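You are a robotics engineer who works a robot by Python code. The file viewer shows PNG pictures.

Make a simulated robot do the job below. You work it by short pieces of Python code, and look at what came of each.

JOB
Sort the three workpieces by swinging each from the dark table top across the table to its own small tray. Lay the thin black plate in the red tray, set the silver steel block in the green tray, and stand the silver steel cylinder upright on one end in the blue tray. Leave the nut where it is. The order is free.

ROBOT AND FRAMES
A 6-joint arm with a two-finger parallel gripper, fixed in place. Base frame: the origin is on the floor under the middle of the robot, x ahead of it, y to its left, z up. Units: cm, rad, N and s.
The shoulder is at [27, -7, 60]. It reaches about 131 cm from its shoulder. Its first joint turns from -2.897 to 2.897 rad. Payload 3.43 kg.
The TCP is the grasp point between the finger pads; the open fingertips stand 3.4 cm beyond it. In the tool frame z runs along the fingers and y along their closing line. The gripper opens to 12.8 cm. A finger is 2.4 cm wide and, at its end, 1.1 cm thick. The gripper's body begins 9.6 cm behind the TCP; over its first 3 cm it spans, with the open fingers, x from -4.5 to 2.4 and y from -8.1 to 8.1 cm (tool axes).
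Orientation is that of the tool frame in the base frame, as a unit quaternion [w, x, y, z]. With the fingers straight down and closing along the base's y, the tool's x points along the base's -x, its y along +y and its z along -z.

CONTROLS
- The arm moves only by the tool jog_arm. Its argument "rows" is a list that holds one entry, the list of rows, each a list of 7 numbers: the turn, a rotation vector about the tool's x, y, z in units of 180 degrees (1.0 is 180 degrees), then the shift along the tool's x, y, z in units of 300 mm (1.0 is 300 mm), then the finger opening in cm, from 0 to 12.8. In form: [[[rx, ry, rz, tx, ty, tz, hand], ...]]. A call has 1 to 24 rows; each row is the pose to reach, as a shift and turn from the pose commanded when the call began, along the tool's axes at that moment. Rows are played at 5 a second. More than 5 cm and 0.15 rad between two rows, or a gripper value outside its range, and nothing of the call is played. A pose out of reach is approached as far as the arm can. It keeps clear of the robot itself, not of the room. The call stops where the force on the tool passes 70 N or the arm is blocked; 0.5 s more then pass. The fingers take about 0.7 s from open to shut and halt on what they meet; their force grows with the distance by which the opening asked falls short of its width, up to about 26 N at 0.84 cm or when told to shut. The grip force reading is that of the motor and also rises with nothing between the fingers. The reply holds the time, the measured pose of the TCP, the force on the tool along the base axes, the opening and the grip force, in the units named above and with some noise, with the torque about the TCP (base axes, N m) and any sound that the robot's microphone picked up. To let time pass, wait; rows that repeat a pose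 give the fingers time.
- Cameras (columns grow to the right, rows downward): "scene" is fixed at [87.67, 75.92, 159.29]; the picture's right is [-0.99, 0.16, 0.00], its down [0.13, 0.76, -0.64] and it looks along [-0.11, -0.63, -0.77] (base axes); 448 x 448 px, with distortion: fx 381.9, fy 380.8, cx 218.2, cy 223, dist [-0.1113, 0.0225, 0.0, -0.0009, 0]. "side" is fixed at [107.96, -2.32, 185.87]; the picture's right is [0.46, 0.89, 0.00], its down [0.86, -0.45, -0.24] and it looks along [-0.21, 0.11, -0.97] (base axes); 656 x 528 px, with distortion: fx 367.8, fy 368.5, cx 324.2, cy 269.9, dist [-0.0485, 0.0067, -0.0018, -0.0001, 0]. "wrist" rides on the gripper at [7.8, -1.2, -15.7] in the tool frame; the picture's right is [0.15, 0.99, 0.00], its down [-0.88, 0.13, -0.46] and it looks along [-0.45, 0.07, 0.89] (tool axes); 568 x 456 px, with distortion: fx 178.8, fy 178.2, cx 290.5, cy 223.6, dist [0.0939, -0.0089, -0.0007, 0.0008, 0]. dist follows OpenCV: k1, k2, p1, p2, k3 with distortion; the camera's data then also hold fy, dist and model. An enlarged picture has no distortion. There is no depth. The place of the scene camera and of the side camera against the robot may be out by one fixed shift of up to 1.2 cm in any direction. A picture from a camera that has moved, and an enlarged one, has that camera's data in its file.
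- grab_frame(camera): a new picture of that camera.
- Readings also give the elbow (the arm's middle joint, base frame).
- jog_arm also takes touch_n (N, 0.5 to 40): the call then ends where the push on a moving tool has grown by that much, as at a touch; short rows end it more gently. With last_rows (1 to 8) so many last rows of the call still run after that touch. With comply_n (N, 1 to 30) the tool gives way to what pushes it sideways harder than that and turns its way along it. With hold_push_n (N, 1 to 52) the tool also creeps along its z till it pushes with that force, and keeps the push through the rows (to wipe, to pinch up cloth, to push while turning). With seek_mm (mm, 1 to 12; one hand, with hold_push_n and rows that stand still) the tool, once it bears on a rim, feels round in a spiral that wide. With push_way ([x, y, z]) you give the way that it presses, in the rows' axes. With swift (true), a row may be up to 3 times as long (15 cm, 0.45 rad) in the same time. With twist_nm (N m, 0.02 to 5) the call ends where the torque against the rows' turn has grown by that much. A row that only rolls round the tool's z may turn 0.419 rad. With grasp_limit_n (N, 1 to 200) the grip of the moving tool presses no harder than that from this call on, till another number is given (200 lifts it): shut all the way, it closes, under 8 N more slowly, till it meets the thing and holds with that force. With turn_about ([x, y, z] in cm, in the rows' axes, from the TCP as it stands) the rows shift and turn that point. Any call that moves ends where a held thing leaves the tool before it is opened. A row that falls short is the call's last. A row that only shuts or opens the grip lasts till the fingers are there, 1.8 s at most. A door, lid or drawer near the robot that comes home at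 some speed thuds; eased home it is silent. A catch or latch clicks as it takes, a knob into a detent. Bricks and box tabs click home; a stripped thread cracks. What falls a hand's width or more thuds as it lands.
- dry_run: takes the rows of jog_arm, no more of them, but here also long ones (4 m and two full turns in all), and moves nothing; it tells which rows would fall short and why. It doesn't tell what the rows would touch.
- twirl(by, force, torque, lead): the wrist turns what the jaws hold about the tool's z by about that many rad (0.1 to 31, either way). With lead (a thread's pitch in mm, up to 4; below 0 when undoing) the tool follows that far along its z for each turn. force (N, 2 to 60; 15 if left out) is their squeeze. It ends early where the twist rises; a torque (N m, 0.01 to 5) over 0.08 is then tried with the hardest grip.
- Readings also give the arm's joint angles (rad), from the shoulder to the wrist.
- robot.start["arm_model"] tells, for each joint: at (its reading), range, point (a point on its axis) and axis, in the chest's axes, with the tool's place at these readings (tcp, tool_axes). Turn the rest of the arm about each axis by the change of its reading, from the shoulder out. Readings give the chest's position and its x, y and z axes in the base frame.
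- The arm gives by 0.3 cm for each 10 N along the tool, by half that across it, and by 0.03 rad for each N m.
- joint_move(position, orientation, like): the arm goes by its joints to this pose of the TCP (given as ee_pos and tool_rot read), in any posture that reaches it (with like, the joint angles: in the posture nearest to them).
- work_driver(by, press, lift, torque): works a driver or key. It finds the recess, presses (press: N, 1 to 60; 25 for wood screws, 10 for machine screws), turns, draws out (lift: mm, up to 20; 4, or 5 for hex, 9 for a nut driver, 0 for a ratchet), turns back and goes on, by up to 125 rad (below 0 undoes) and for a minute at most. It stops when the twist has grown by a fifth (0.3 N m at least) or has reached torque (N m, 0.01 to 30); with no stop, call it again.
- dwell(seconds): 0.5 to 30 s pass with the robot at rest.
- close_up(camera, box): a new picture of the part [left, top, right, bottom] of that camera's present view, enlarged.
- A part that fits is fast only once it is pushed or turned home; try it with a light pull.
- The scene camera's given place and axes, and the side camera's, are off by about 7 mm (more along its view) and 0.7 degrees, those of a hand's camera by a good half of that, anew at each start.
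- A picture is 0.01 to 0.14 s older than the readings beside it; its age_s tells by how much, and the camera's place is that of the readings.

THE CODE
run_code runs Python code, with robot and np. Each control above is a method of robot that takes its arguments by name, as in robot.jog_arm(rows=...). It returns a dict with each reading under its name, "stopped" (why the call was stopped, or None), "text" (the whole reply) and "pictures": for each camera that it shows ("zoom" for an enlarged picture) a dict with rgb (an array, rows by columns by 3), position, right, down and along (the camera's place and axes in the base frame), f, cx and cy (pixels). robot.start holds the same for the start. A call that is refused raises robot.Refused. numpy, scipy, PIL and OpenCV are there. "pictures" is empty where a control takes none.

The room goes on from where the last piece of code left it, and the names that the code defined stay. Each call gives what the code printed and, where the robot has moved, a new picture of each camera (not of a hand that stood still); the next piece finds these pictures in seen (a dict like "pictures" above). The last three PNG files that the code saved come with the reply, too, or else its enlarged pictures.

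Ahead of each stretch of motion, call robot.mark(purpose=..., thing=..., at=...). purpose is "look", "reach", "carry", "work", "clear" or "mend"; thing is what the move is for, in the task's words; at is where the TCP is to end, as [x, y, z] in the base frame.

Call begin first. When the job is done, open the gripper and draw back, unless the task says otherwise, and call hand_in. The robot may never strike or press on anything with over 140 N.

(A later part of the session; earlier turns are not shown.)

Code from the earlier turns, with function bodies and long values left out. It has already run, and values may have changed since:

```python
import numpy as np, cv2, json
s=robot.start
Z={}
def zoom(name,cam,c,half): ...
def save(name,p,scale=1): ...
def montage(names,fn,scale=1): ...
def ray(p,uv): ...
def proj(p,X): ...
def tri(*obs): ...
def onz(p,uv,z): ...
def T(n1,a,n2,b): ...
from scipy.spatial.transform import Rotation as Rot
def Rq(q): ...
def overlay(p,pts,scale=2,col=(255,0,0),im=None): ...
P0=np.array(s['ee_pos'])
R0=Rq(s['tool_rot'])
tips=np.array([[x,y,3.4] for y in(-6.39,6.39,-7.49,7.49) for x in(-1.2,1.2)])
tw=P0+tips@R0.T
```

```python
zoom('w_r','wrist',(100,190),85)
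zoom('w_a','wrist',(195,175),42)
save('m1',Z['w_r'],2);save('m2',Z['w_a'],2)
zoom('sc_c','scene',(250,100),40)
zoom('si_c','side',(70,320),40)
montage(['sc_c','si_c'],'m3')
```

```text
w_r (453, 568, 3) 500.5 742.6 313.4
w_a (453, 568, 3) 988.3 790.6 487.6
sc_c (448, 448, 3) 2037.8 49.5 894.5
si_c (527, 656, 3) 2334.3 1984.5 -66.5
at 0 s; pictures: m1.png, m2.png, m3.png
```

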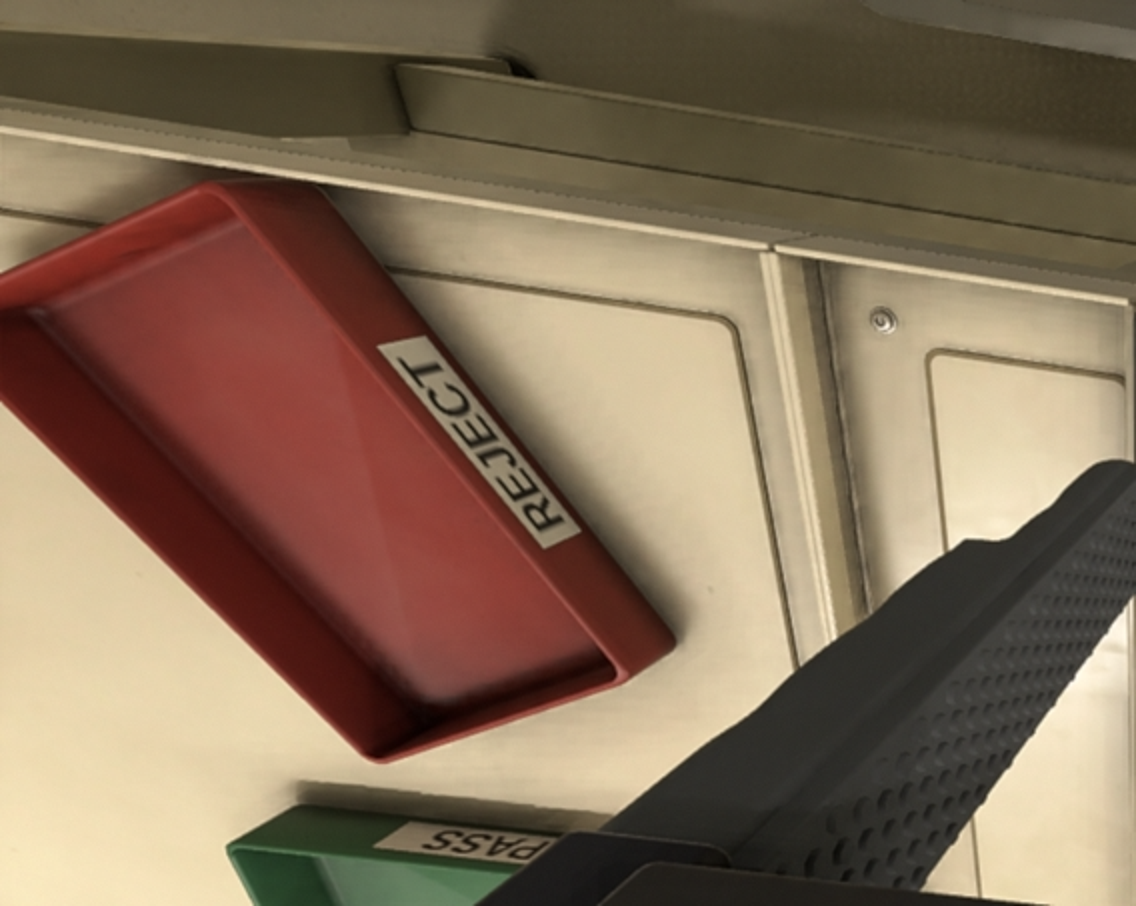

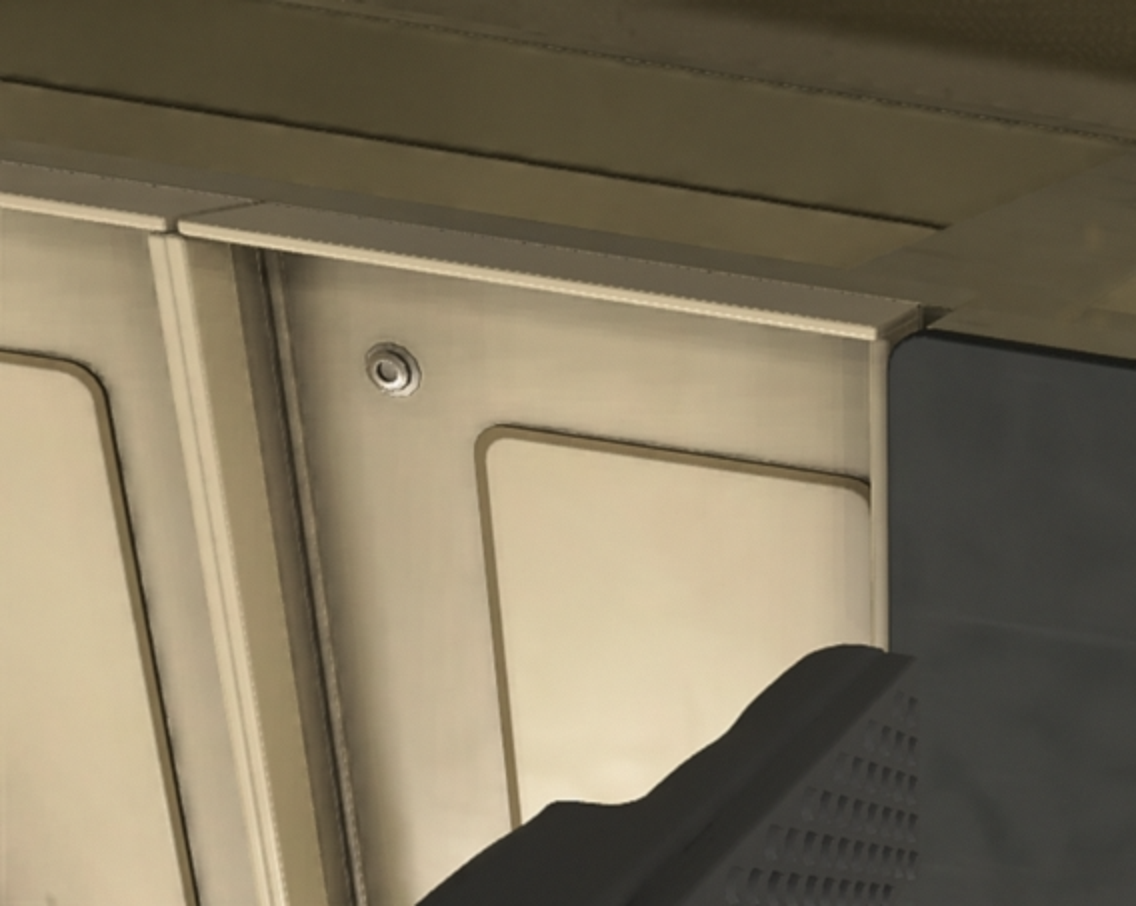

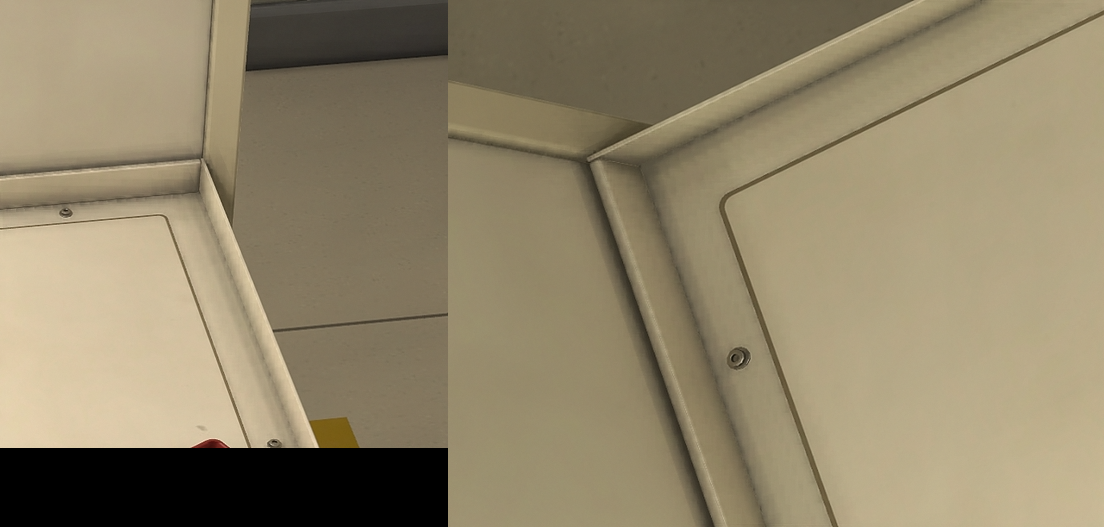

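```python
from scipy.optimize import least_squares
def camof(n): return 'scene' if n.startswith('sc') else 'side' if n.startswith('si') else 'wrist'
def corr(p,c):
    M=np.stack([p['right'],p['down'],p['along']],1)
    q=dict(p);M2=M@Rot.from_rotvec(c[3:]).as_matrix()
    q['position']=np.array(p['position'])+M@c[:3];q['right'],q['down'],q['along']=M2.T
    return q
def h(u,v,k=2): return((u+.5)/k-.5,(v+.5)/k-.5)
def m(u,v,o=448): return (u-o,v)
OBS={
'p0':[('sc_plate',(122.5,184.5)),('si_plate',m(765,364.5)),('w_p',(231,278.5))],
'p1':[('sc_plate',(312.5,173.5)),('si_plate',m(691,199)),('w_p',(254.5,163))],
'p2':[('sc_plate',(332,265.5)),('si_plate',m(794.5,158)),('w_p',(333,179))],
'p3':[('sc_plate',(138.5,277)),('si_plate',m(870,323.5)),('w_p',(305,293.5))],
'b0':[('sc_block',(125.5,218)),('si_block',m(806,335))],
'b1':[('sc_block',(195,134.5)),('si_block',m(710,307))],
'b2':[('sc_block',(318,226)),('si_block',m(746,175))],
'b3':[('sc_block',(250,311)),('si_block',m(841,202))],
'cyl':[('sc_cyl',(203.5,165)),('si_cyl',m(783,264.5))],
'nut':[('sc_n',(229.5,224.5)),('si_n',m(771.5,266.5))],
's_a':[('sc_a',(183.5,186.5)),('si_a',m(718,322.5)),('w_a',h(387,370))],
's_b':[('sc_b',(171.5,189.5)),('si_b',m(666.5,280))],
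's_r':[('sc_red',(334,94)),('si_red',m(494.5,216))],
's_c':[('sc_c',(66,211.5)),('si_c',m(736.5,357))],
'riba':[('sc_a',(223,121)),('si_a',m(644,277)),('w_a',h(172,228))],
'ribb':[('sc_b',(113,137)),('si_b',m(657,376))],
'ribc':[('sc_c',(202,160)),('si_c',m(590,159))],
'r0':[('sc_red',(32,205)),('si_red',m(848,466)),('w_r',h(377,762))],
'r1':[('sc_red',(274,89)),('si_red',m(551,256))],
'r2':[('sc_red',(411,193)),('si_red',m(711,63)),('w_r',h(215,183))],
'r3':[('sc_red',(161,325)),('si_red',m(989,259)),('w_r',h(624,681))],
'rf':[('sc_red',(272,124)),('si_red',m(587,262))],
'g0':[('sc_green',(101,111)),('si_green',m(647,472))],
'g1':[('sc_green',(313,91)),('si_green',m(545,235)),('w_r',h(228,846))],
'g2':[('sc_green',(344,303)),('si_green',m(891,59))],
'g3':[('sc_green',(114,328)),('si_green',m(999,291))],
'gf':[('sc_green',(306,128)),('si_green',m(573,246))],
'u0':[('sc_blue',(101,125)),('si_blue',m(683,509))],
'u1':[('sc_blue',(408,141)),('si_blue',m(602,95))],
'u2':[('sc_blue',(354,295)),('si_blue',m(857,29))],
'u3':[('sc_blue',(25,275)),('si_blue',m(947,437))],
'uf':[('sc_blue',(119,162)),('si_blue',m(703,479))],
}
SIG={k:(3. if k[0] in 'rgu' else 1.) for k in OBS}
KNOWN=[('sc_t',h(222,226),tw[0],2),('sc_t',h(473,768),tw[2],3),
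('si_t',h(1025,449),tw[2],2),('si_t',h(962,346),tw[3],2),('si_t',h(376,753),tw[0],2),
('w_t',h(251,334),tw[1],1.5),('w_t',h(251,448),tw[0],3),('w_t',h(910,429),tw[3],1.5),('w_t',h(882,530),tw[2],3)]
LEVEL=[(['p0','p1','p2','p3'],.02),(['b0','b1','b2','b3'],.02),(['s_a','s_b','s_r','s_c'],.04),(['riba','ribb','ribc'],.08),(['r0','r1','r2','r3'],.15),(['g0','g1','g2','g3'],.15),(['u0','u1','u2','u3'],.15)]
ZK=[]
CN=['scene','side','wrist']
def pj(p,X):
    d=X-p['position'];z=d@p['along']
    return np.array([p['f']*(d@p['right'])/z+p['cx'],p['f']*(d@p['down'])/z+p['cy']])
def BA(verbose=True):
    global C,PT
    names=list(OBS)
    x0=np.concatenate([np.zeros(21)]+[tri(*[(Z[n],uv) for n,uv in OBS[k]])[0] for k in names])
    def res(x,lab=None):
        c={n:x[6*i:6*i+6] for i,n in enumerate(CN)};sh=x[18:21]
        pt=dict(zip(names,x[21:].reshape(-1,3)));r=[]
        cache={}
        def cam(n):
            if n not in cache: cache[n]=corr(Z[n],c[camof(n)])
            return cache[n]
        for k in names:
            for n,uv in OBS[k]:
                e=(pj(cam(n),pt[k])-uv);r+=list(e/SIG.get(k,1.))
                if lab is not None: lab.append((k,n,e))
        for n,uv,X,sg in KNOWN:
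            e=pj(cam(n),X)-uv;r+=list(e/sg)
            if lab is not None: lab.append(('known',n,e))
        for ks,sg in LEVEL:
            z=np.array([pt[k][2] for k in ks]);r+=list((z-z.mean())/sg)
        for k,z,sg in ZK: r.append((pt[k][2]-z)/sg)
        for n,nn in(('scene','sc_t'),('side','si_t')):
            M=np.stack([Z[nn]['right'],Z[nn]['down'],Z[nn]['along']],1)
            r+=list((c[n][:3]-M.T@sh)/np.array([.5,.5,.8]));r+=list(c[n][3:]/.009)
        r+=list(sh/.6)
        r+=list(c['wrist'][:3]/np.array([.3,.3,.4]));r+=list(c['wrist'][3:]/.005)
        return np.array(r)
    o=least_squares(res,x0,loss='soft_l1',f_scale=2,x_scale='jac')
    x=o.x;C={n:x[6*i:6*i+6] for i,n in enumerate(CN)};PT=dict(zip(names,x[21:].reshape(-1,3)))
    sd=np.sqrt(np.diag(np.linalg.inv(o.jac.T@o.jac)))
    print('cost',o.cost,'shift',x[18:21])
    for n in CN: print(n,C[n][:3],np.degrees(C[n][3:]))
    if verbose:
        for i,k in enumerate(names): print(k,PT[k],sd[21+3*i:24+3*i])
    lab=[];res(x,lab)
    for k,n,e in lab:
        if np.abs(e).max()>2: print('  res',k,n,e)
BA()
```

```text
cost 17.502731201652033 shift [-0.06  0.49  0.22]
scene [-0.02 -0.08 -1.6 ] [-0.02  0.   -0.29]
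side [ 0.62 -0.57  1.09] [-0.06  0.13  0.41]
wrist [ 0.37 -0.47  0.15] [-0.03  0.16 -0.1 ]
p0 [66.07 17.65 71.4 ] [0.09 0.08 0.15]
p1 [60.24 18.16 71.4 ] [0.07 0.07 0.15]
p2 [60.53 21.55 71.4 ] [0.07 0.07 0.15]
p3 [66.38 21.03 71.4 ] [0.09 0.08 0.15]
b0 [93.7  40.7  73.12] [0.21 0.17 0.16]
b1 [91.69 38.71 73.11] [0.2  0.16 0.16]
b2 [88.74 41.71 73.11] [0.19 0.16 0.16]
b3 [90.73 43.69 73.12] [0.2  0.17 0.16]
cyl [111.44  12.68  77.47] [0.28 0.19 0.15]
nut [87.57 29.35 71.98] [0.17 0.13 0.15]
s_a [53.04 -2.43 68.42] [0.1  0.14 0.18]
s_b [134.12  -2.39  68.42] [0.41 0.28 0.19]
s_r [ 52.06 -39.1   68.42] [0.2  0.32 0.19]
s_c [ 61.93 -71.6   68.42] [0.29 0.5  0.19]
riba [50.3  -4.68 71.06] [0.13 0.18 0.23]
ribb [136.78  -4.69  71.05] [0.44 0.31 0.24]
ribc [ 50.33 -73.33  71.05] [0.33 0.54 0.24]
r0 [ 76.5  -25.91  71.94] [0.24 0.33 0.26]
r1 [ 57.53 -35.93  71.94] [0.24 0.34 0.26]
r2 [ 50.86 -23.15  71.94] [0.19 0.28 0.25]
r3 [ 69.7  -13.52  71.96] [0.19 0.24 0.25]
rf [ 57.79 -34.92  69.58] [0.27 0.38 0.43]
g0 [ 96.74 -34.92  71.94] [0.3  0.36 0.27]
g1 [ 82.29 -34.84  71.93] [0.26 0.34 0.26]
g2 [ 82.45 -13.55  71.95] [0.23 0.26 0.27]
g3 [ 96.91 -13.76  71.91] [0.28 0.27 0.27]
gf [ 82.96 -34.58  68.9 ] [0.27 0.38 0.43]
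u0 [125.15 -31.48  71.88] [0.42 0.38 0.29]
u1 [104.37 -26.47  71.89] [0.32 0.33 0.29]
u2 [107.82 -12.47  71.87] [0.31 0.28 0.28]
u3 [128.57 -17.61  71.86] [0.42 0.34 0.29]
uf [124.72 -30.61  69.21] [0.42 0.4  0.44]
  res r0 sc_red [-3.24  2.9 ]
  res r0 si_red [-7.4  -3.78]
  res r0 w_r [2.37 3.81]
  res r2 sc_red [-0.09  2.2 ]
  res g3 sc_green [-2.34 -0.15]
  res known sc_t [-0.27 -3.18]
  res known w_t [-2.16  1.28]
at 0 s; pictures: none, as the robot has not moved
```

```python
from scipy.interpolate import CubicSpline, PchipInterpolator
RD=np.diag([-1.,1,-1])
def Ryaw(deg): return Rot.from_euler('z',deg,degrees=True).as_matrix()@RD
def yawof(R): return np.degrees(np.arctan2(-R[0,1],R[1,1]))
cmdP=np.array(s['ee_pos'],float);cmdR=Rq(s['tool_rot']);cmdG=12.8
def torows(poses):
    rows=[]
    for P,R,g in poses:
        rv=Rot.from_matrix(cmdR.T@R).as_rotvec()/np.pi
        t=cmdR.T@(np.array(P)-cmdP)/30
        rows.append([float(v) for v in(*rv,*t,min(12.8,max(0,g)))])
    return [rows]
def bez(pts,n=400):
    # smooth path: clamped B-spline with these control points
    from scipy.interpolate import BSpline
    pts=np.array(pts,float);k=min(3,len(pts)-1)
    t=np.r_[np.zeros(k),np.linspace(0,1,len(pts)-k+1),np.ones(k)]
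    return BSpline(t,pts,k)(np.linspace(0,1,n))
def path(ctrl,yaw,g,vmax=4.4,turn=(0,1),gr=(0,1),n=None,acc=3,R1=None):
    c=bez([cmdP]+list(ctrl));L=np.r_[0,np.cumsum(np.linalg.norm(np.diff(c,axis=0),axis=1))]
    R1=Ryaw(yaw) if R1 is None else R1
    rv=Rot.from_matrix(cmdR.T@R1).as_rotvec()
    ss=lambda a,ab:(lambda x:x*x*(3-2*x))(np.clip((a-ab[0])/(ab[1]-ab[0]),0,1))
    for N in ([n] if n else range(2,25)):
        i=np.arange(N)+.5
        w=np.sin(np.minimum(1,np.minimum(i,N-i)/acc)*np.pi/2)
        u=np.cumsum(w)/w.sum()
        st=np.diff(np.r_[0,u]).max()*L[-1];ro=np.diff(np.r_[0,ss(u,turn)]).max()*np.linalg.norm(rv)
        if st<=vmax and ro<=.14: break
    out=[]
    for a in u:
        P=np.array([np.interp(a*L[-1],L,c[:,j]) for j in range(3)])
        out.append((P,cmdR@Rot.from_rotvec(rv*ss(a,turn)).as_matrix(),cmdG+(g-cmdG)*ss(a,gr)))
    print('rows',len(out),'len %.1f step %.2f turn %.3f'%(L[-1],st,ro))
    return out
def go(poses,**kw):
    global cmdP,cmdR,cmdG,last
    r=robot.jog_arm(rows=torows(poses),**kw);last=r
    print(r['text'])
    if r['stopped']:
        cmdP=np.array(r['ee_pos'],float);cmdR=Rq(r['tool_rot']);cmdG=poses[-1][2]
    else:
        cmdP,cmdR,cmdG=np.array(poses[-1][0],float),poses[-1][1],poses[-1][2]
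    return r
pc=np.mean([PT['p%d'%i] for i in range(4)],0)
d=PT['p0']-PT['p1']+PT['p3']-PT['p2'];pyaw=np.degrees(np.arctan2(d[1],d[0]));print(pc,pyaw)
for nm,P,y in(('blue',[115,-21.7,83],-14),('blue',[116.5,-22,84],-14),('block',[91.2,41.2,84],44.5)):
    print(nm,robot.dry_run(rows=torows([(P,Ryaw(y),5)]))['text'])
tgt=[pc[0],pc[1],79.0]
ps=path([[pc[0]-3,pc[1]+.4,90],tgt],pyaw,6.0,vmax=3.6)
print(robot.dry_run(rows=torows(ps))['text'])
robot.mark(purpose='reach',thing='thin black plate',at=[float(pc[0]),float(pc[1]),74.6])
r=go(ps)
```

```text
[63.3 19.6 71.4] -5.054002170538504
blue every row is in reach
blue every row is in reach
block every row is in reach
rows 9 len 21.8 step 3.18 turn 0.019
every row is in reach
time: 3.0
ee_pos: [63.29, 19.6, 79.16]
tool_rot: [-0.001, 0.045, 0.999, 0.0]
force: [-0.9, 0.3, 1.1]
wrist_torque: [-0.01, 0.0, -0.01]
gripper_width: 5.96
finger_force: 0.0
joint angles: [-0.634, -0.119, 0.0, 2.049, 0.002, 1.211, 0.724]
elbow: [24.87, -8.39, 117.27]
joints allow a turn about the tool's z of: [2.269, -3.665]
chest position: [27.09, -0.01, 59.87]
chest axes: [[1.0, 0.0, -0.0013], [0.0, 1.0, 0.0002], [0.0013, -0.0002, 1.0]]
at 3 s; pictures: scene, wrist, side
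```

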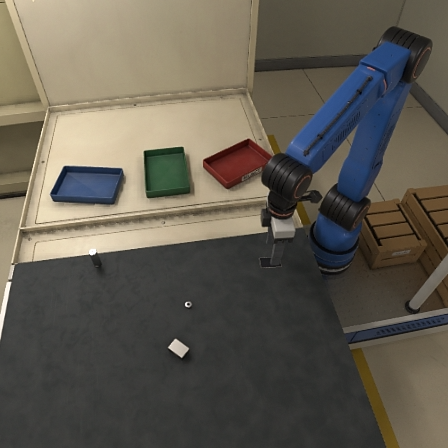

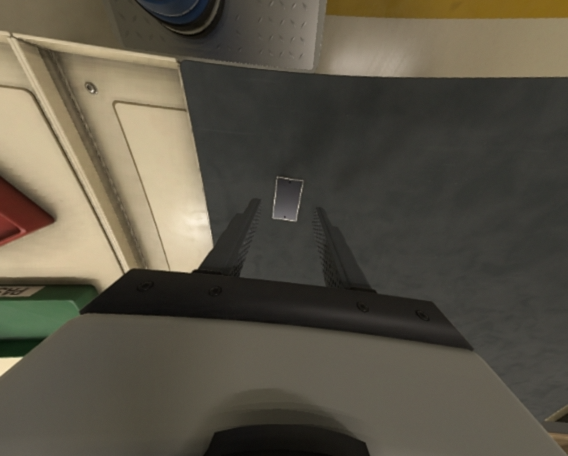

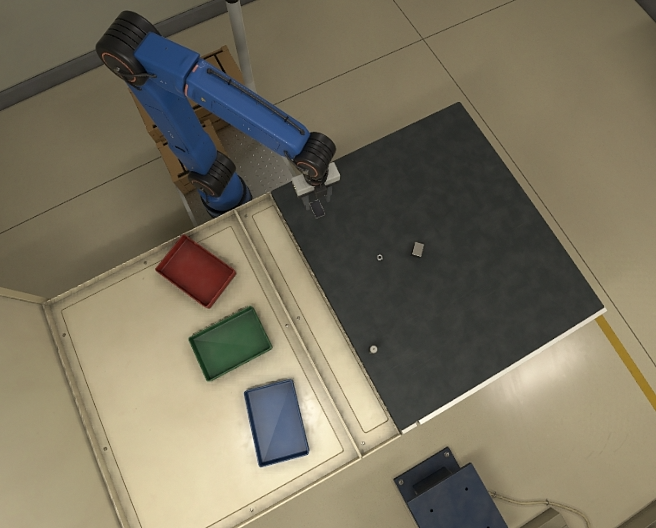

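```python
def cz(n): return corr(Z[n],C[camof(n)])
def tipsnow():
    r=robot.grab_frame(camera='wrist')
    rr=r if 'ee_pos' in r else last
    P=np.array(rr['ee_pos']);R=Rq(rr['tool_rot']);w=rr['gripper_width']/2
    print(P,w*2,yawof(R))
    return P+np.array([[x,y,3.4] for y in(-w,w) for x in(-1.2,1.2)])@R.T
t1=tipsnow()
zoom('w_p2','wrist',(288,205),42)
zoom('sc_p2','scene',(274,255),24)
zoom('si_p2','side',(316,204),24)
pp=np.array([PT['p%d'%i] for i in range(4)])
for i,n in enumerate(('w_p2','sc_p2','si_p2')):
    im=overlay(cz(n),t1);im=overlay(cz(n),pp,col=(0,255,0),im=im);save('m%d'%(i+1),im)
    print(n,proj(cz(n),np.r_[t1,pp]).ravel()*2+.5)
```

```text
[63.29 19.6  79.16] 5.96 -5.1582898493762945
w_p2 (453, 568, 3) 969.0 297.2 325.8
sc_p2 (448, 448, 3) 3522.6 -294.0 -74.2
si_p2 (527, 656, 3) 4037.4 417.9 986.7
w_p2 [269.48 596.75 286.66 385.5  815.66 668.96 861.93 466.05 405.7  586.35
 456.87 141.42 740.09 182.48 660.56 620.5 ]
sc_p2 [300.49 255.59 458.87 246.53 363.33 585.48 527.58 575.71 171.82 499.07
 549.18 476.98 589.68 661.66 203.54 684.96]
si_p2 [522.08 656.56 459.58 515.06 900.23 508.8  836.34 368.63 656.43 841.5
 507.91 508.21 714.15 426.94 865.22 759.36]
at 3 s; pictures: m1.png, m2.png, m3.png
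```

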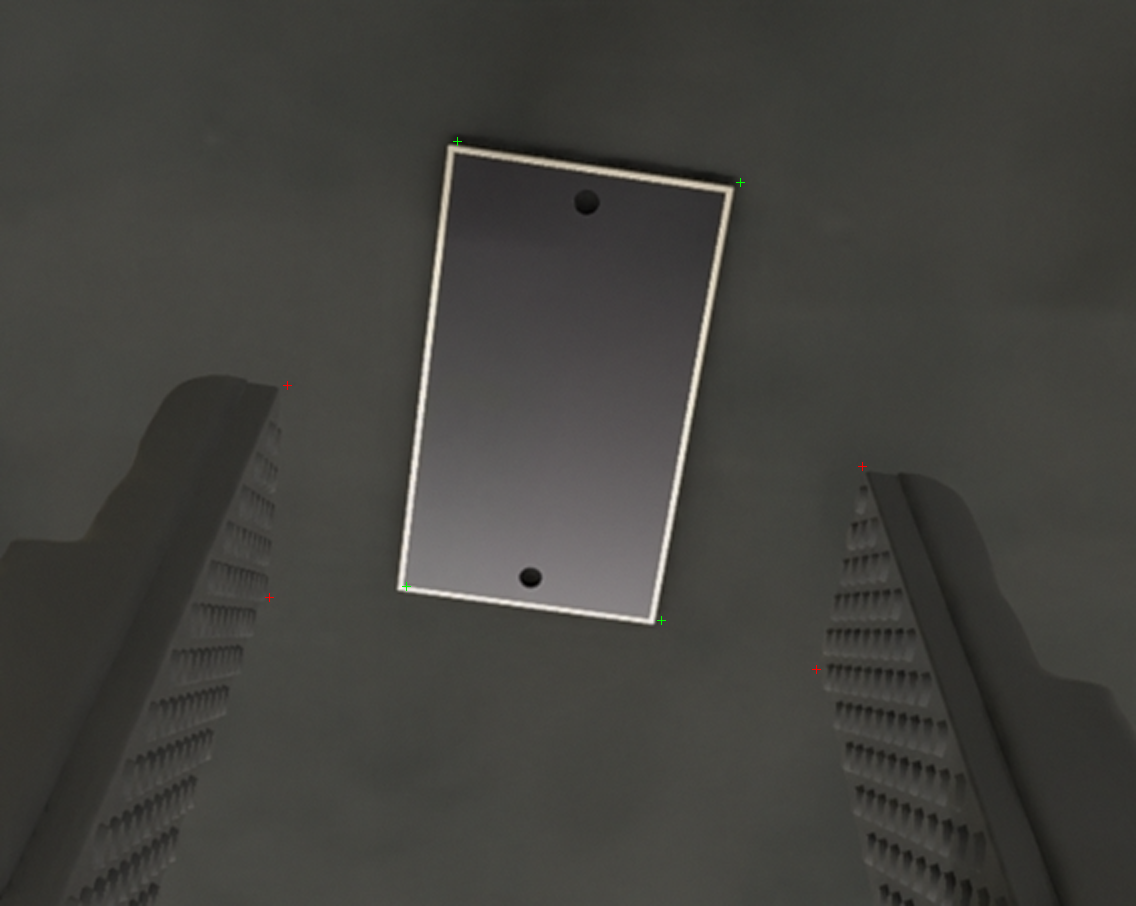

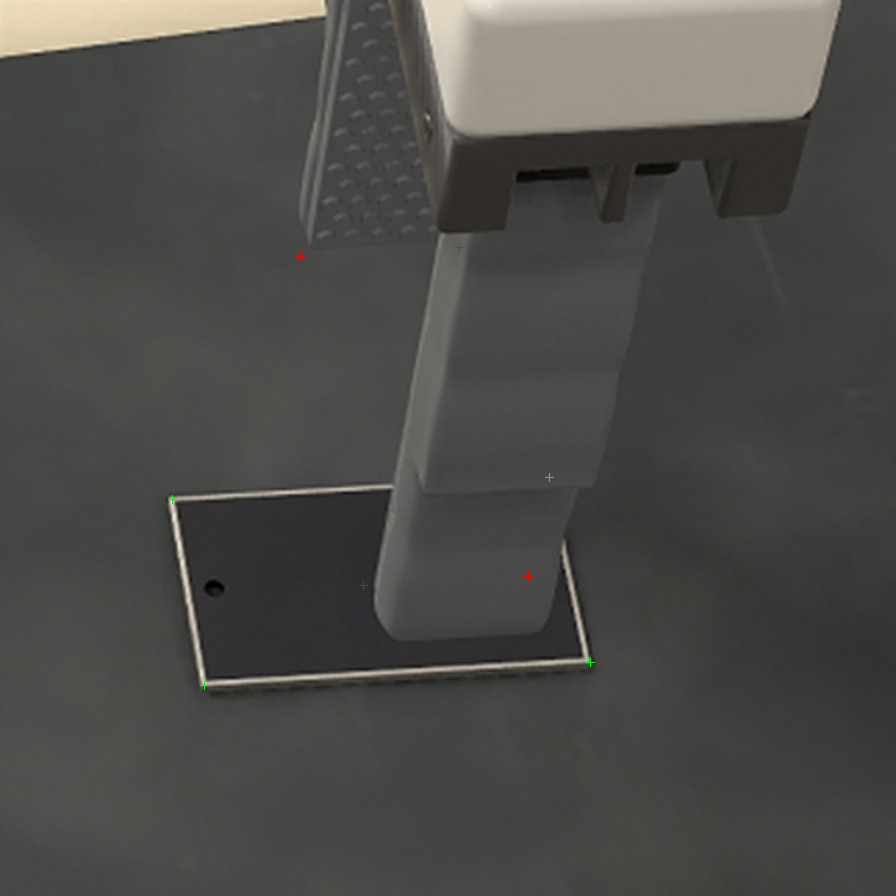

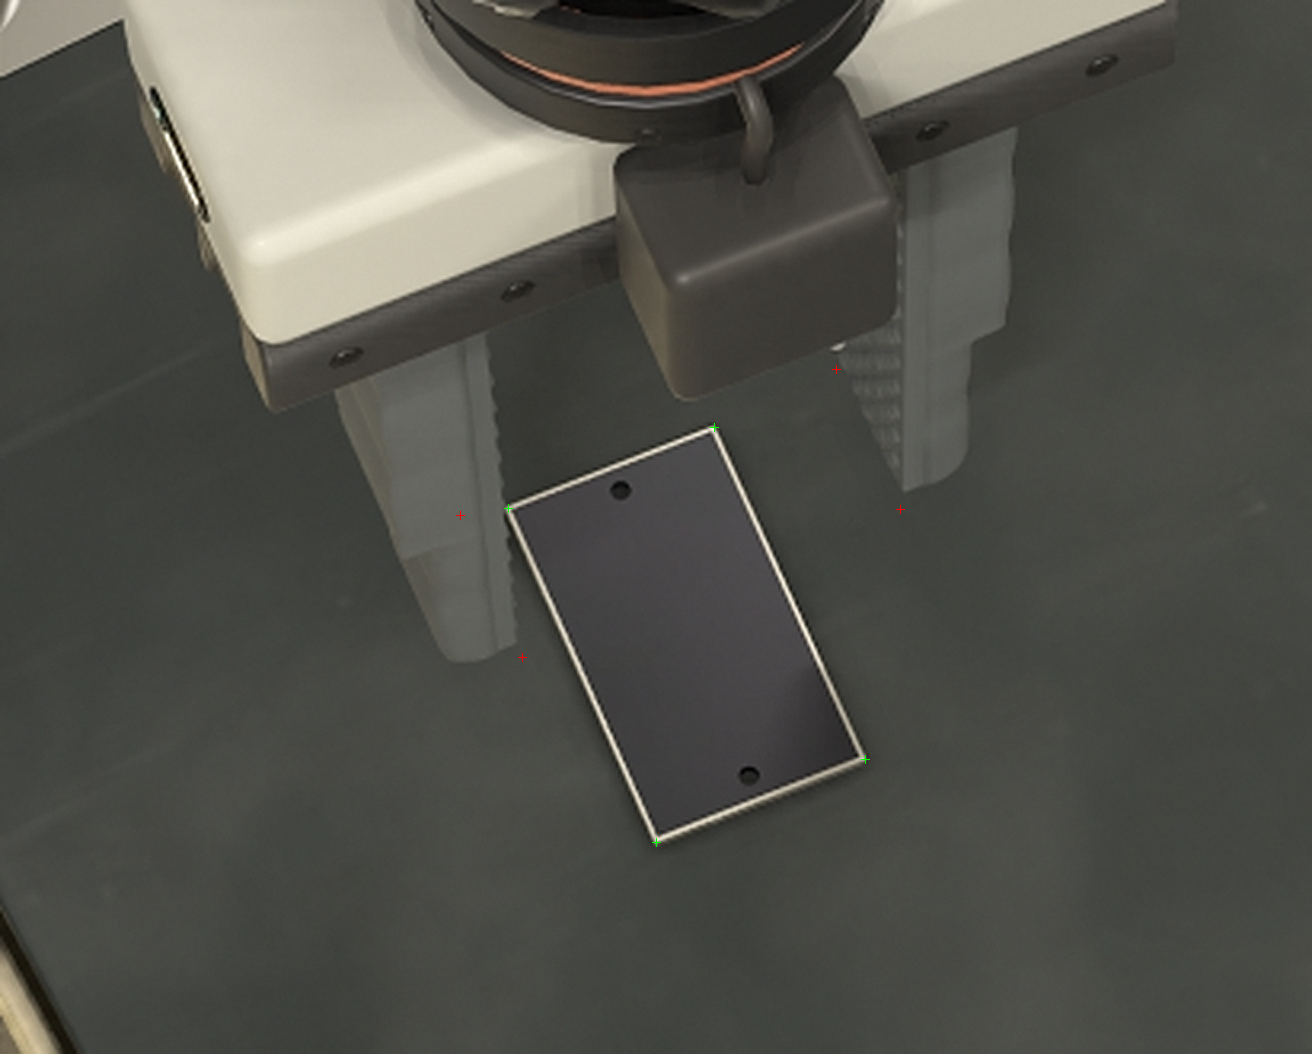

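```python
for k,uv in zip(('p0','p1','p2','p3'),((399,589),(449,146),(733,187),(654,624))): OBS[k].append(('w_p2',h(*uv)))
KNOWN+=[('sc_p2',h(311,246),t1[0],2),('si_p2',h(516,643),t1[0],2),('si_p2',h(904,490),t1[2],2),
('w_p2',h(278,388),t1[1],2.5),('w_p2',h(866,472),t1[3],2.5)]
BA()
pc=np.mean([PT['p%d'%i] for i in range(4)],0)
d=PT['p0']-PT['p1']+PT['p3']-PT['p2'];pyaw=np.degrees(np.arctan2(d[1],d[0]));print(pc,pyaw)
```

```text
cost 25.68872577912351 shift [0.07 0.57 0.43]
scene [-0.2   0.02 -2.32] [ 0.02 -0.03 -0.23]
side [ 0.65 -0.54  0.2 ] [-0.22  0.11  0.44]
wrist [ 0.48 -0.5   0.17] [-0.01 -0.05 -0.13]
p0 [66.21 17.56 71.13] [0.03 0.03 0.07]
p1 [60.33 18.08 71.13] [0.03 0.03 0.07]
p2 [60.62 21.5  71.13] [0.03 0.03 0.07]
p3 [66.52 20.97 71.14] [0.03 0.03 0.07]
b0 [94.09 40.81 72.88] [0.09 0.1  0.09]
b1 [92.06 38.8  72.88] [0.09 0.09 0.09]
b2 [89.08 41.84 72.88] [0.09 0.09 0.09]
b3 [91.09 43.83 72.89] [0.09 0.1  0.09]
cyl [111.97  12.54  77.33] [0.12 0.13 0.1 ]
nut [87.9  29.36 71.74] [0.07 0.07 0.09]
s_a [53.08 -2.66 68.17] [0.06 0.07 0.11]
s_b [134.88  -2.7   68.17] [0.19 0.19 0.12]
s_r [ 52.05 -39.68  68.17] [0.14 0.16 0.12]
s_c [ 61.96 -72.52  68.18] [0.21 0.25 0.12]
riba [50.31 -4.93 70.83] [0.1  0.13 0.18]
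ribb [137.56  -5.02  70.83] [0.22 0.23 0.2 ]
ribc [ 50.26 -74.24  70.83] [0.25 0.31 0.2 ]
r0 [ 76.71 -26.39  71.74] [0.19 0.24 0.21]
r1 [ 57.56 -36.48  71.73] [0.2  0.23 0.22]
r2 [ 50.85 -23.57  71.73] [0.16 0.19 0.2 ]
r3 [ 69.86 -13.87  71.75] [0.15 0.17 0.2 ]
rf [ 57.82 -35.47  69.34] [0.23 0.28 0.4 ]
g0 [ 97.12 -35.5   71.74] [0.21 0.23 0.23]
g1 [ 82.54 -35.4   71.74] [0.19 0.21 0.21]
g2 [ 82.71 -13.91  71.75] [0.17 0.19 0.23]
g3 [ 97.3  -14.14  71.71] [0.18 0.2  0.23]
gf [ 83.21 -35.16  68.67] [0.21 0.27 0.4 ]
u0 [125.8  -32.06  71.68] [0.24 0.25 0.25]
u1 [104.82 -26.98  71.7 ] [0.2  0.22 0.25]
u2 [108.3  -12.84  71.67] [0.19 0.21 0.25]
u3 [129.25 -18.06  71.66] [0.23 0.24 0.25]
uf [125.37 -31.18  68.99] [0.25 0.29 0.41]
  res r0 sc_red [-3.18  2.81]
  res r0 si_red [-7.25 -3.64]
  res r0 w_r [2.46 3.59]
  res r2 sc_red [-0.15  2.05]
  res g3 sc_green [-2.27 -0.25]
  res known sc_t [-0.08 -5.69]
  res known si_t [ 2.46 -1.4 ]
  res known w_t [-2.49  2.13]
  res known sc_p2 [-0.08  2.22]
  res known si_p2 [ 3.58 -0.66]
  res known si_p2 [-2.72  2.32]
  res known w_p2 [2.74 0.05]
  res known w_p2 [-3.22 -1.61]
[63.42 19.53 71.13] -5.103786315372004
at 3 s; pictures: none, as the robot has not moved
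```

```python
zs=[78.5,78,77.5,77,76.5,76,75.5,75.1,74.8,74.6,74.48,74.38,74.28,74.18,74.08,73.98,73.88,73.78]
ps=[]
for i,z in enumerate(zs):
    a=min(1,(i+1)/5)
    ps.append((np.r_[cmdP[:2]+(pc[:2]-cmdP[:2])*a,z],Ryaw(pyaw),6.0+(4.6-6.0)*min(1,(i+1)/3)))
robot.mark(purpose='reach',thing='thin black plate',at=[float(pc[0]),float(pc[1]),74.3])
r=go(ps,touch_n=3)
zoom('w_p3','wrist',(288,220),42)
zoom('sc_p3','scene',(272,260),24)
montage(['w_p3','sc_p3'],'m1')
```

```text
time: 6.8
ee_pos: [63.38, 19.58, 74.36]
tool_rot: [0.002, 0.046, 0.999, 0.001]
force: [-0.4, 0.3, -0.1]
wrist_torque: [0.0, 0.0, -0.02]
gripper_width: 4.6
finger_force: 0.0
joint angles: [-0.634, -0.094, 0.0, 2.126, -0.003, 1.105, 0.726]
elbow: [26.2, -7.51, 117.28]
joints allow a turn about the tool's z of: [2.269, -3.665]
chest position: [27.09, -0.01, 59.87]
chest axes: [[1.0, 0.0, -0.0014], [0.0, 1.0, 0.0002], [0.0014, -0.0002, 1.0]]
stopped in row 16: the force on the tool changed by as much as was asked; the commanded pose now lies on the row's line, as far along as the tool got
w_p3 (453, 568, 3) 966.3 297.4 245.6
sc_p3 (448, 448, 3) 3516.1 -274.4 -120.2
at 7 s; pictures: scene, wrist, side, m1.png
```

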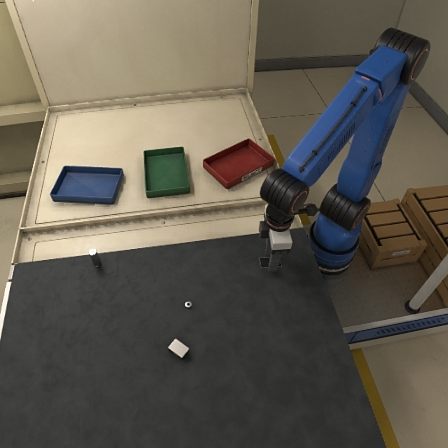

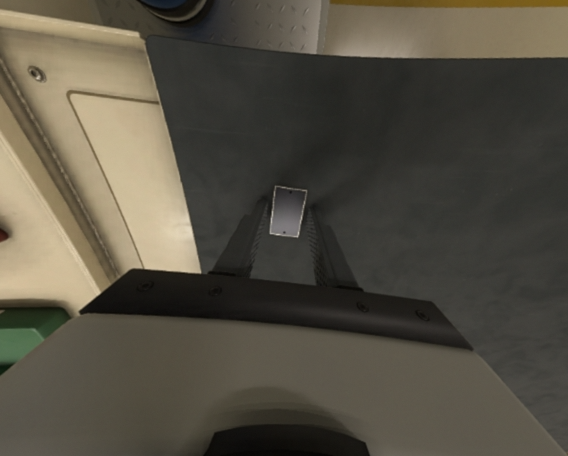

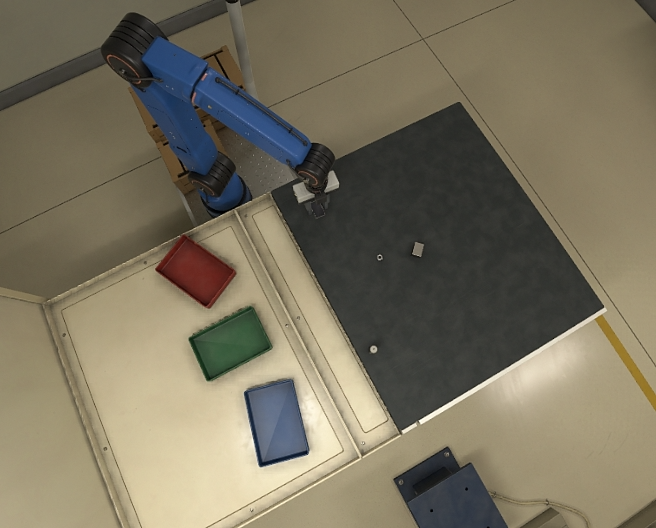

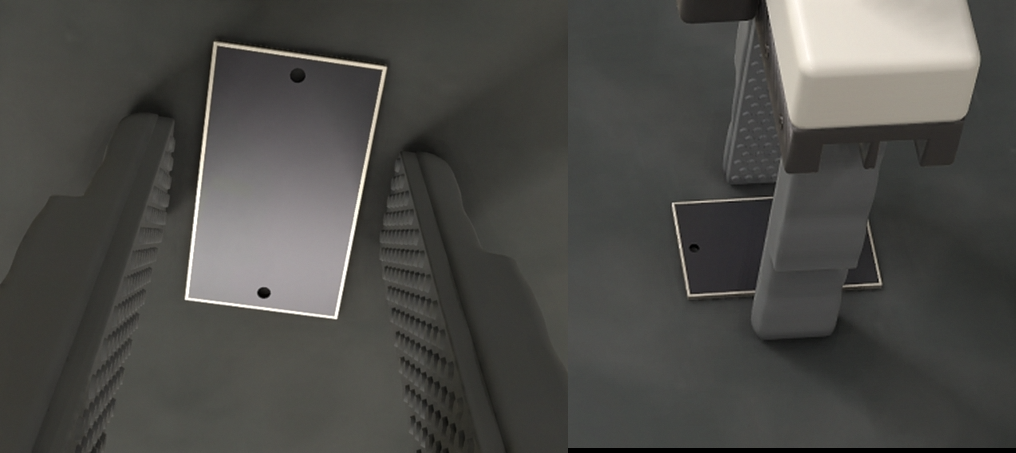

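```python
robot.mark(purpose='reach',thing='thin black plate',at=[63.4,19.55,74.3])
P=cmdP+[0,0,-.04]
r=go([(P,cmdR,3.6),(P,cmdR,0.0)])
zoom('w_p4','wrist',(288,220),42)
zoom('sc_p4','scene',(272,260),24)
montage(['w_p4','sc_p4'],'m1')
```

```text
time: 7.9
ee_pos: [63.32, 19.55, 74.32]
tool_rot: [0.001, 0.046, 0.999, 0.001]
force: [0.2, 1.1, 0.8]
wrist_torque: [-0.01, 0.03, 0.03]
gripper_width: 3.39
finger_force: 26.3
joint angles: [-0.634, -0.091, 0.0, 2.124, -0.002, 1.107, 0.724]
elbow: [26.34, -7.48, 117.37]
joints allow a turn about the tool's z of: [2.269, -3.665]
chest position: [27.09, -0.01, 59.87]
chest axes: [[1.0, 0.0, -0.0013], [0.0, 1.0, 0.0002], [0.0013, -0.0002, 1.0]]
w_p4 (453, 568, 3) 966.3 297.4 245.6
sc_p4 (448, 448, 3) 3516.1 -274.4 -120.2
at 8 s; pictures: scene, wrist, side, m1.png
```

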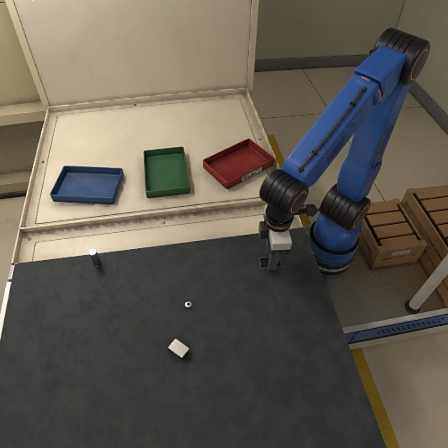

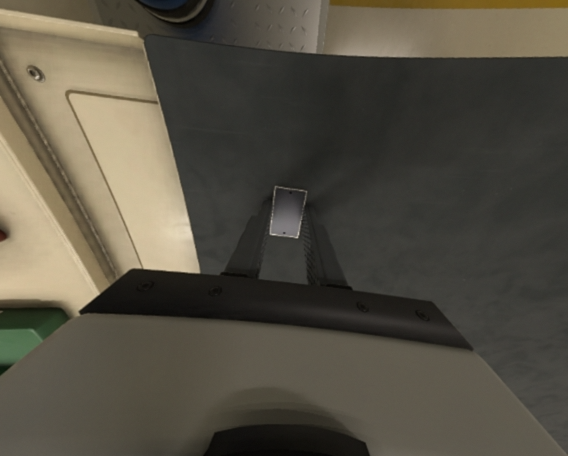

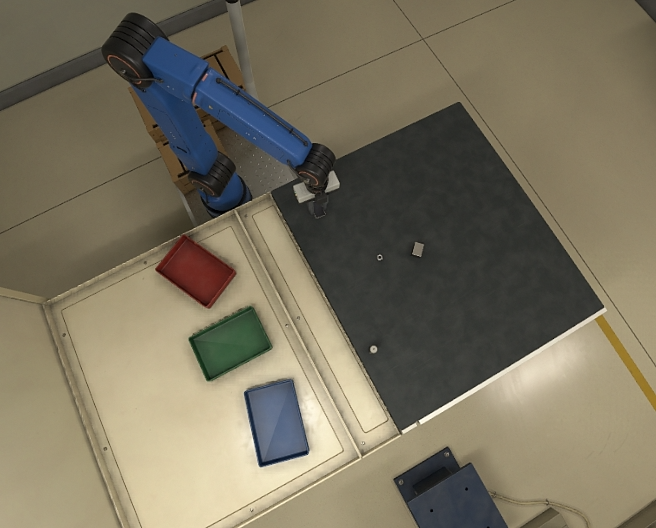

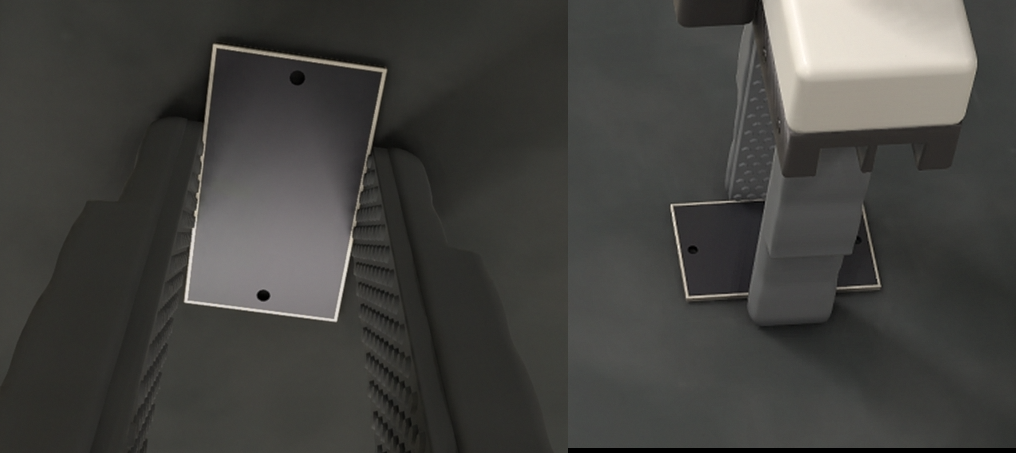

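```python
ZK.append(('p0',74.3-3.4+.25,.07))
rc=np.mean([PT['r%d'%i] for i in range(4)],0);d=PT['r0']-PT['r1']+PT['r3']-PT['r2'];ryaw=np.degrees(np.arctan2(d[1],d[0]));print(rc,ryaw)
x,y=cmdP[:2]
ps=path([[x,y,79],[x+1.5,y-3,84],[68,-3,85],[rc[0]+1,rc[1]+3,84],[rc[0],rc[1],79],[rc[0],rc[1],73.6]],ryaw,0,vmax=4.0,turn=(.12,.85),acc=4)
for p in ps: print(p[0],round(yawof(p[1])))
dr=robot.dry_run(rows=torows(ps))['text'];print(dr)
assert 'every row' in dr
robot.mark(purpose='carry',thing='thin black plate',at=[float(rc[0]),float(rc[1]),71.8])
r=go(ps)
zoom('w_p5','wrist',(288,215),90)
zoom('sc_p5','scene',(239,160),42)
montage(['w_p5','sc_p5'],'m1')
```

```text
[ 63.74 -25.08  71.74] 27.425640739783038
rows 18 len 57.4 step 3.79 turn 0.077
[63.39 19.57 75.06] -5
[63.49 19.34 77.15] -5
[63.91 18.2  80.03] -5
[64.7  15.44 82.34] -5
[65.47 11.93 83.52] -3
[66.09  8.25 84.14] 0
[66.55  4.5  84.47] 3
[66.84  0.72 84.63] 8
[66.94 -3.07 84.67] 12
[66.8  -6.86 84.62] 16
[ 66.47 -10.63  84.45] 20
[ 65.97 -14.37  84.09] 24
[ 65.35 -18.05  83.4 ] 26
[ 64.65 -21.51  82.05] 27
[ 64.05 -24.01  79.44] 27
[ 63.8  -24.9   76.44] 27
[ 63.75 -25.07  74.34] 27
[ 63.74 -25.08  73.6 ] 27
every row is in reach
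time: 11.9
ee_pos: [63.78, -25.25, 73.65]
tool_rot: [-0.002, -0.24, 0.971, 0.001]
force: [-0.1, 0.1, -0.1]
wrist_torque: [-0.02, 0.0, 0.03]
gripper_width: 3.39
finger_force: 26.0
joint angles: [0.457, -0.154, 0.0, 2.199, -0.002, 1.1, -0.939]
elbow: [23.04, -5.02, 117.29]
joints allow a turn about the tool's z of: [3.84, -1.92]
chest position: [27.09, -0.06, 59.87]
chest axes: [[1.0, -0.0001, -0.0013], [0.0001, 1.0, 0.001], [0.0013, -0.001, 1.0]]
w_p5 (453, 568, 3) 458.9 290.2 247.0
sc_p5 (448, 448, 3) 2001.2 113.4 558.1
at 12 s; pictures: scene, wrist, side, m1.png
```

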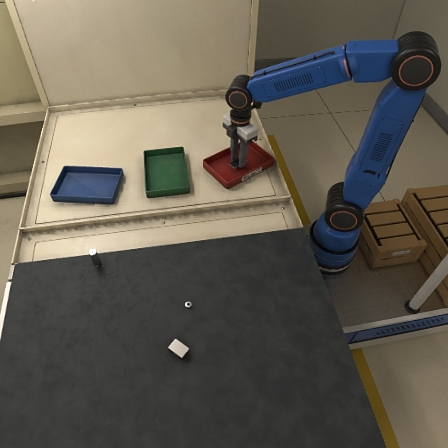

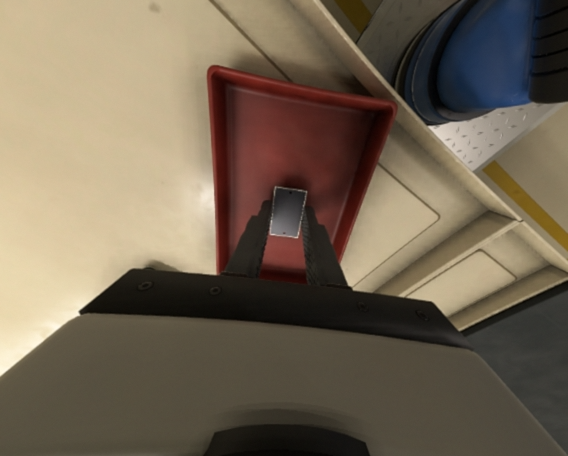

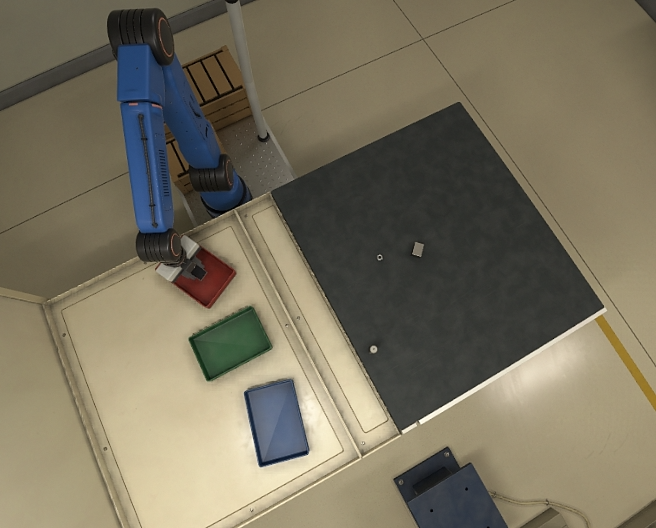

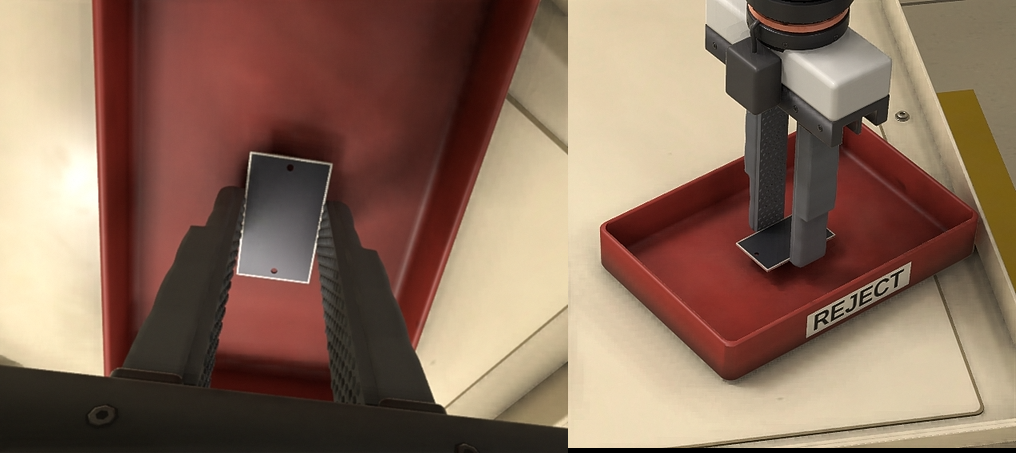

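```python
zs=[73.2,72.85,72.55,72.3]+list(np.arange(72.15,70.8,-.13))
ps=[(np.r_[cmdP[:2],z],cmdR,0) for z in zs]
robot.mark(purpose='carry',thing='thin black plate',at=[float(rc[0]),float(rc[1]),71.7])
r=go(ps,touch_n=3)
zoom('w_p6','wrist',(288,220),42)
zoom('sc_p6','scene',(239,164),24)
montage(['w_p6','sc_p6'],'m1')
```

```text
time: 14.0
ee_pos: [63.81, -24.95, 72.03]
tool_rot: [-0.002, -0.24, 0.971, 0.001]
force: [0.5, -0.5, 0.0]
wrist_torque: [0.01, 0.03, 0.01]
gripper_width: 3.39
finger_force: 26.1
joint angles: [0.457, -0.145, 0.0, 2.224, 0.0, 1.065, -0.939]
elbow: [23.71, -5.37, 117.24]
joints allow a turn about the tool's z of: [3.84, -1.92]
chest position: [27.09, -0.06, 59.87]
chest axes: [[1.0, 0.0, -0.0013], [0.0, 1.0, 0.001], [0.0013, -0.001, 1.0]]
stopped in row 8: the force on the tool changed by as much as was asked; the commanded pose now lies on the row's line, as far along as the tool got
w_p6 (453, 568, 3) 966.3 297.4 245.6
sc_p6 (448, 448, 3) 3509.6 31.0 770.6
at 14 s; pictures: scene, wrist, side, m1.png
```

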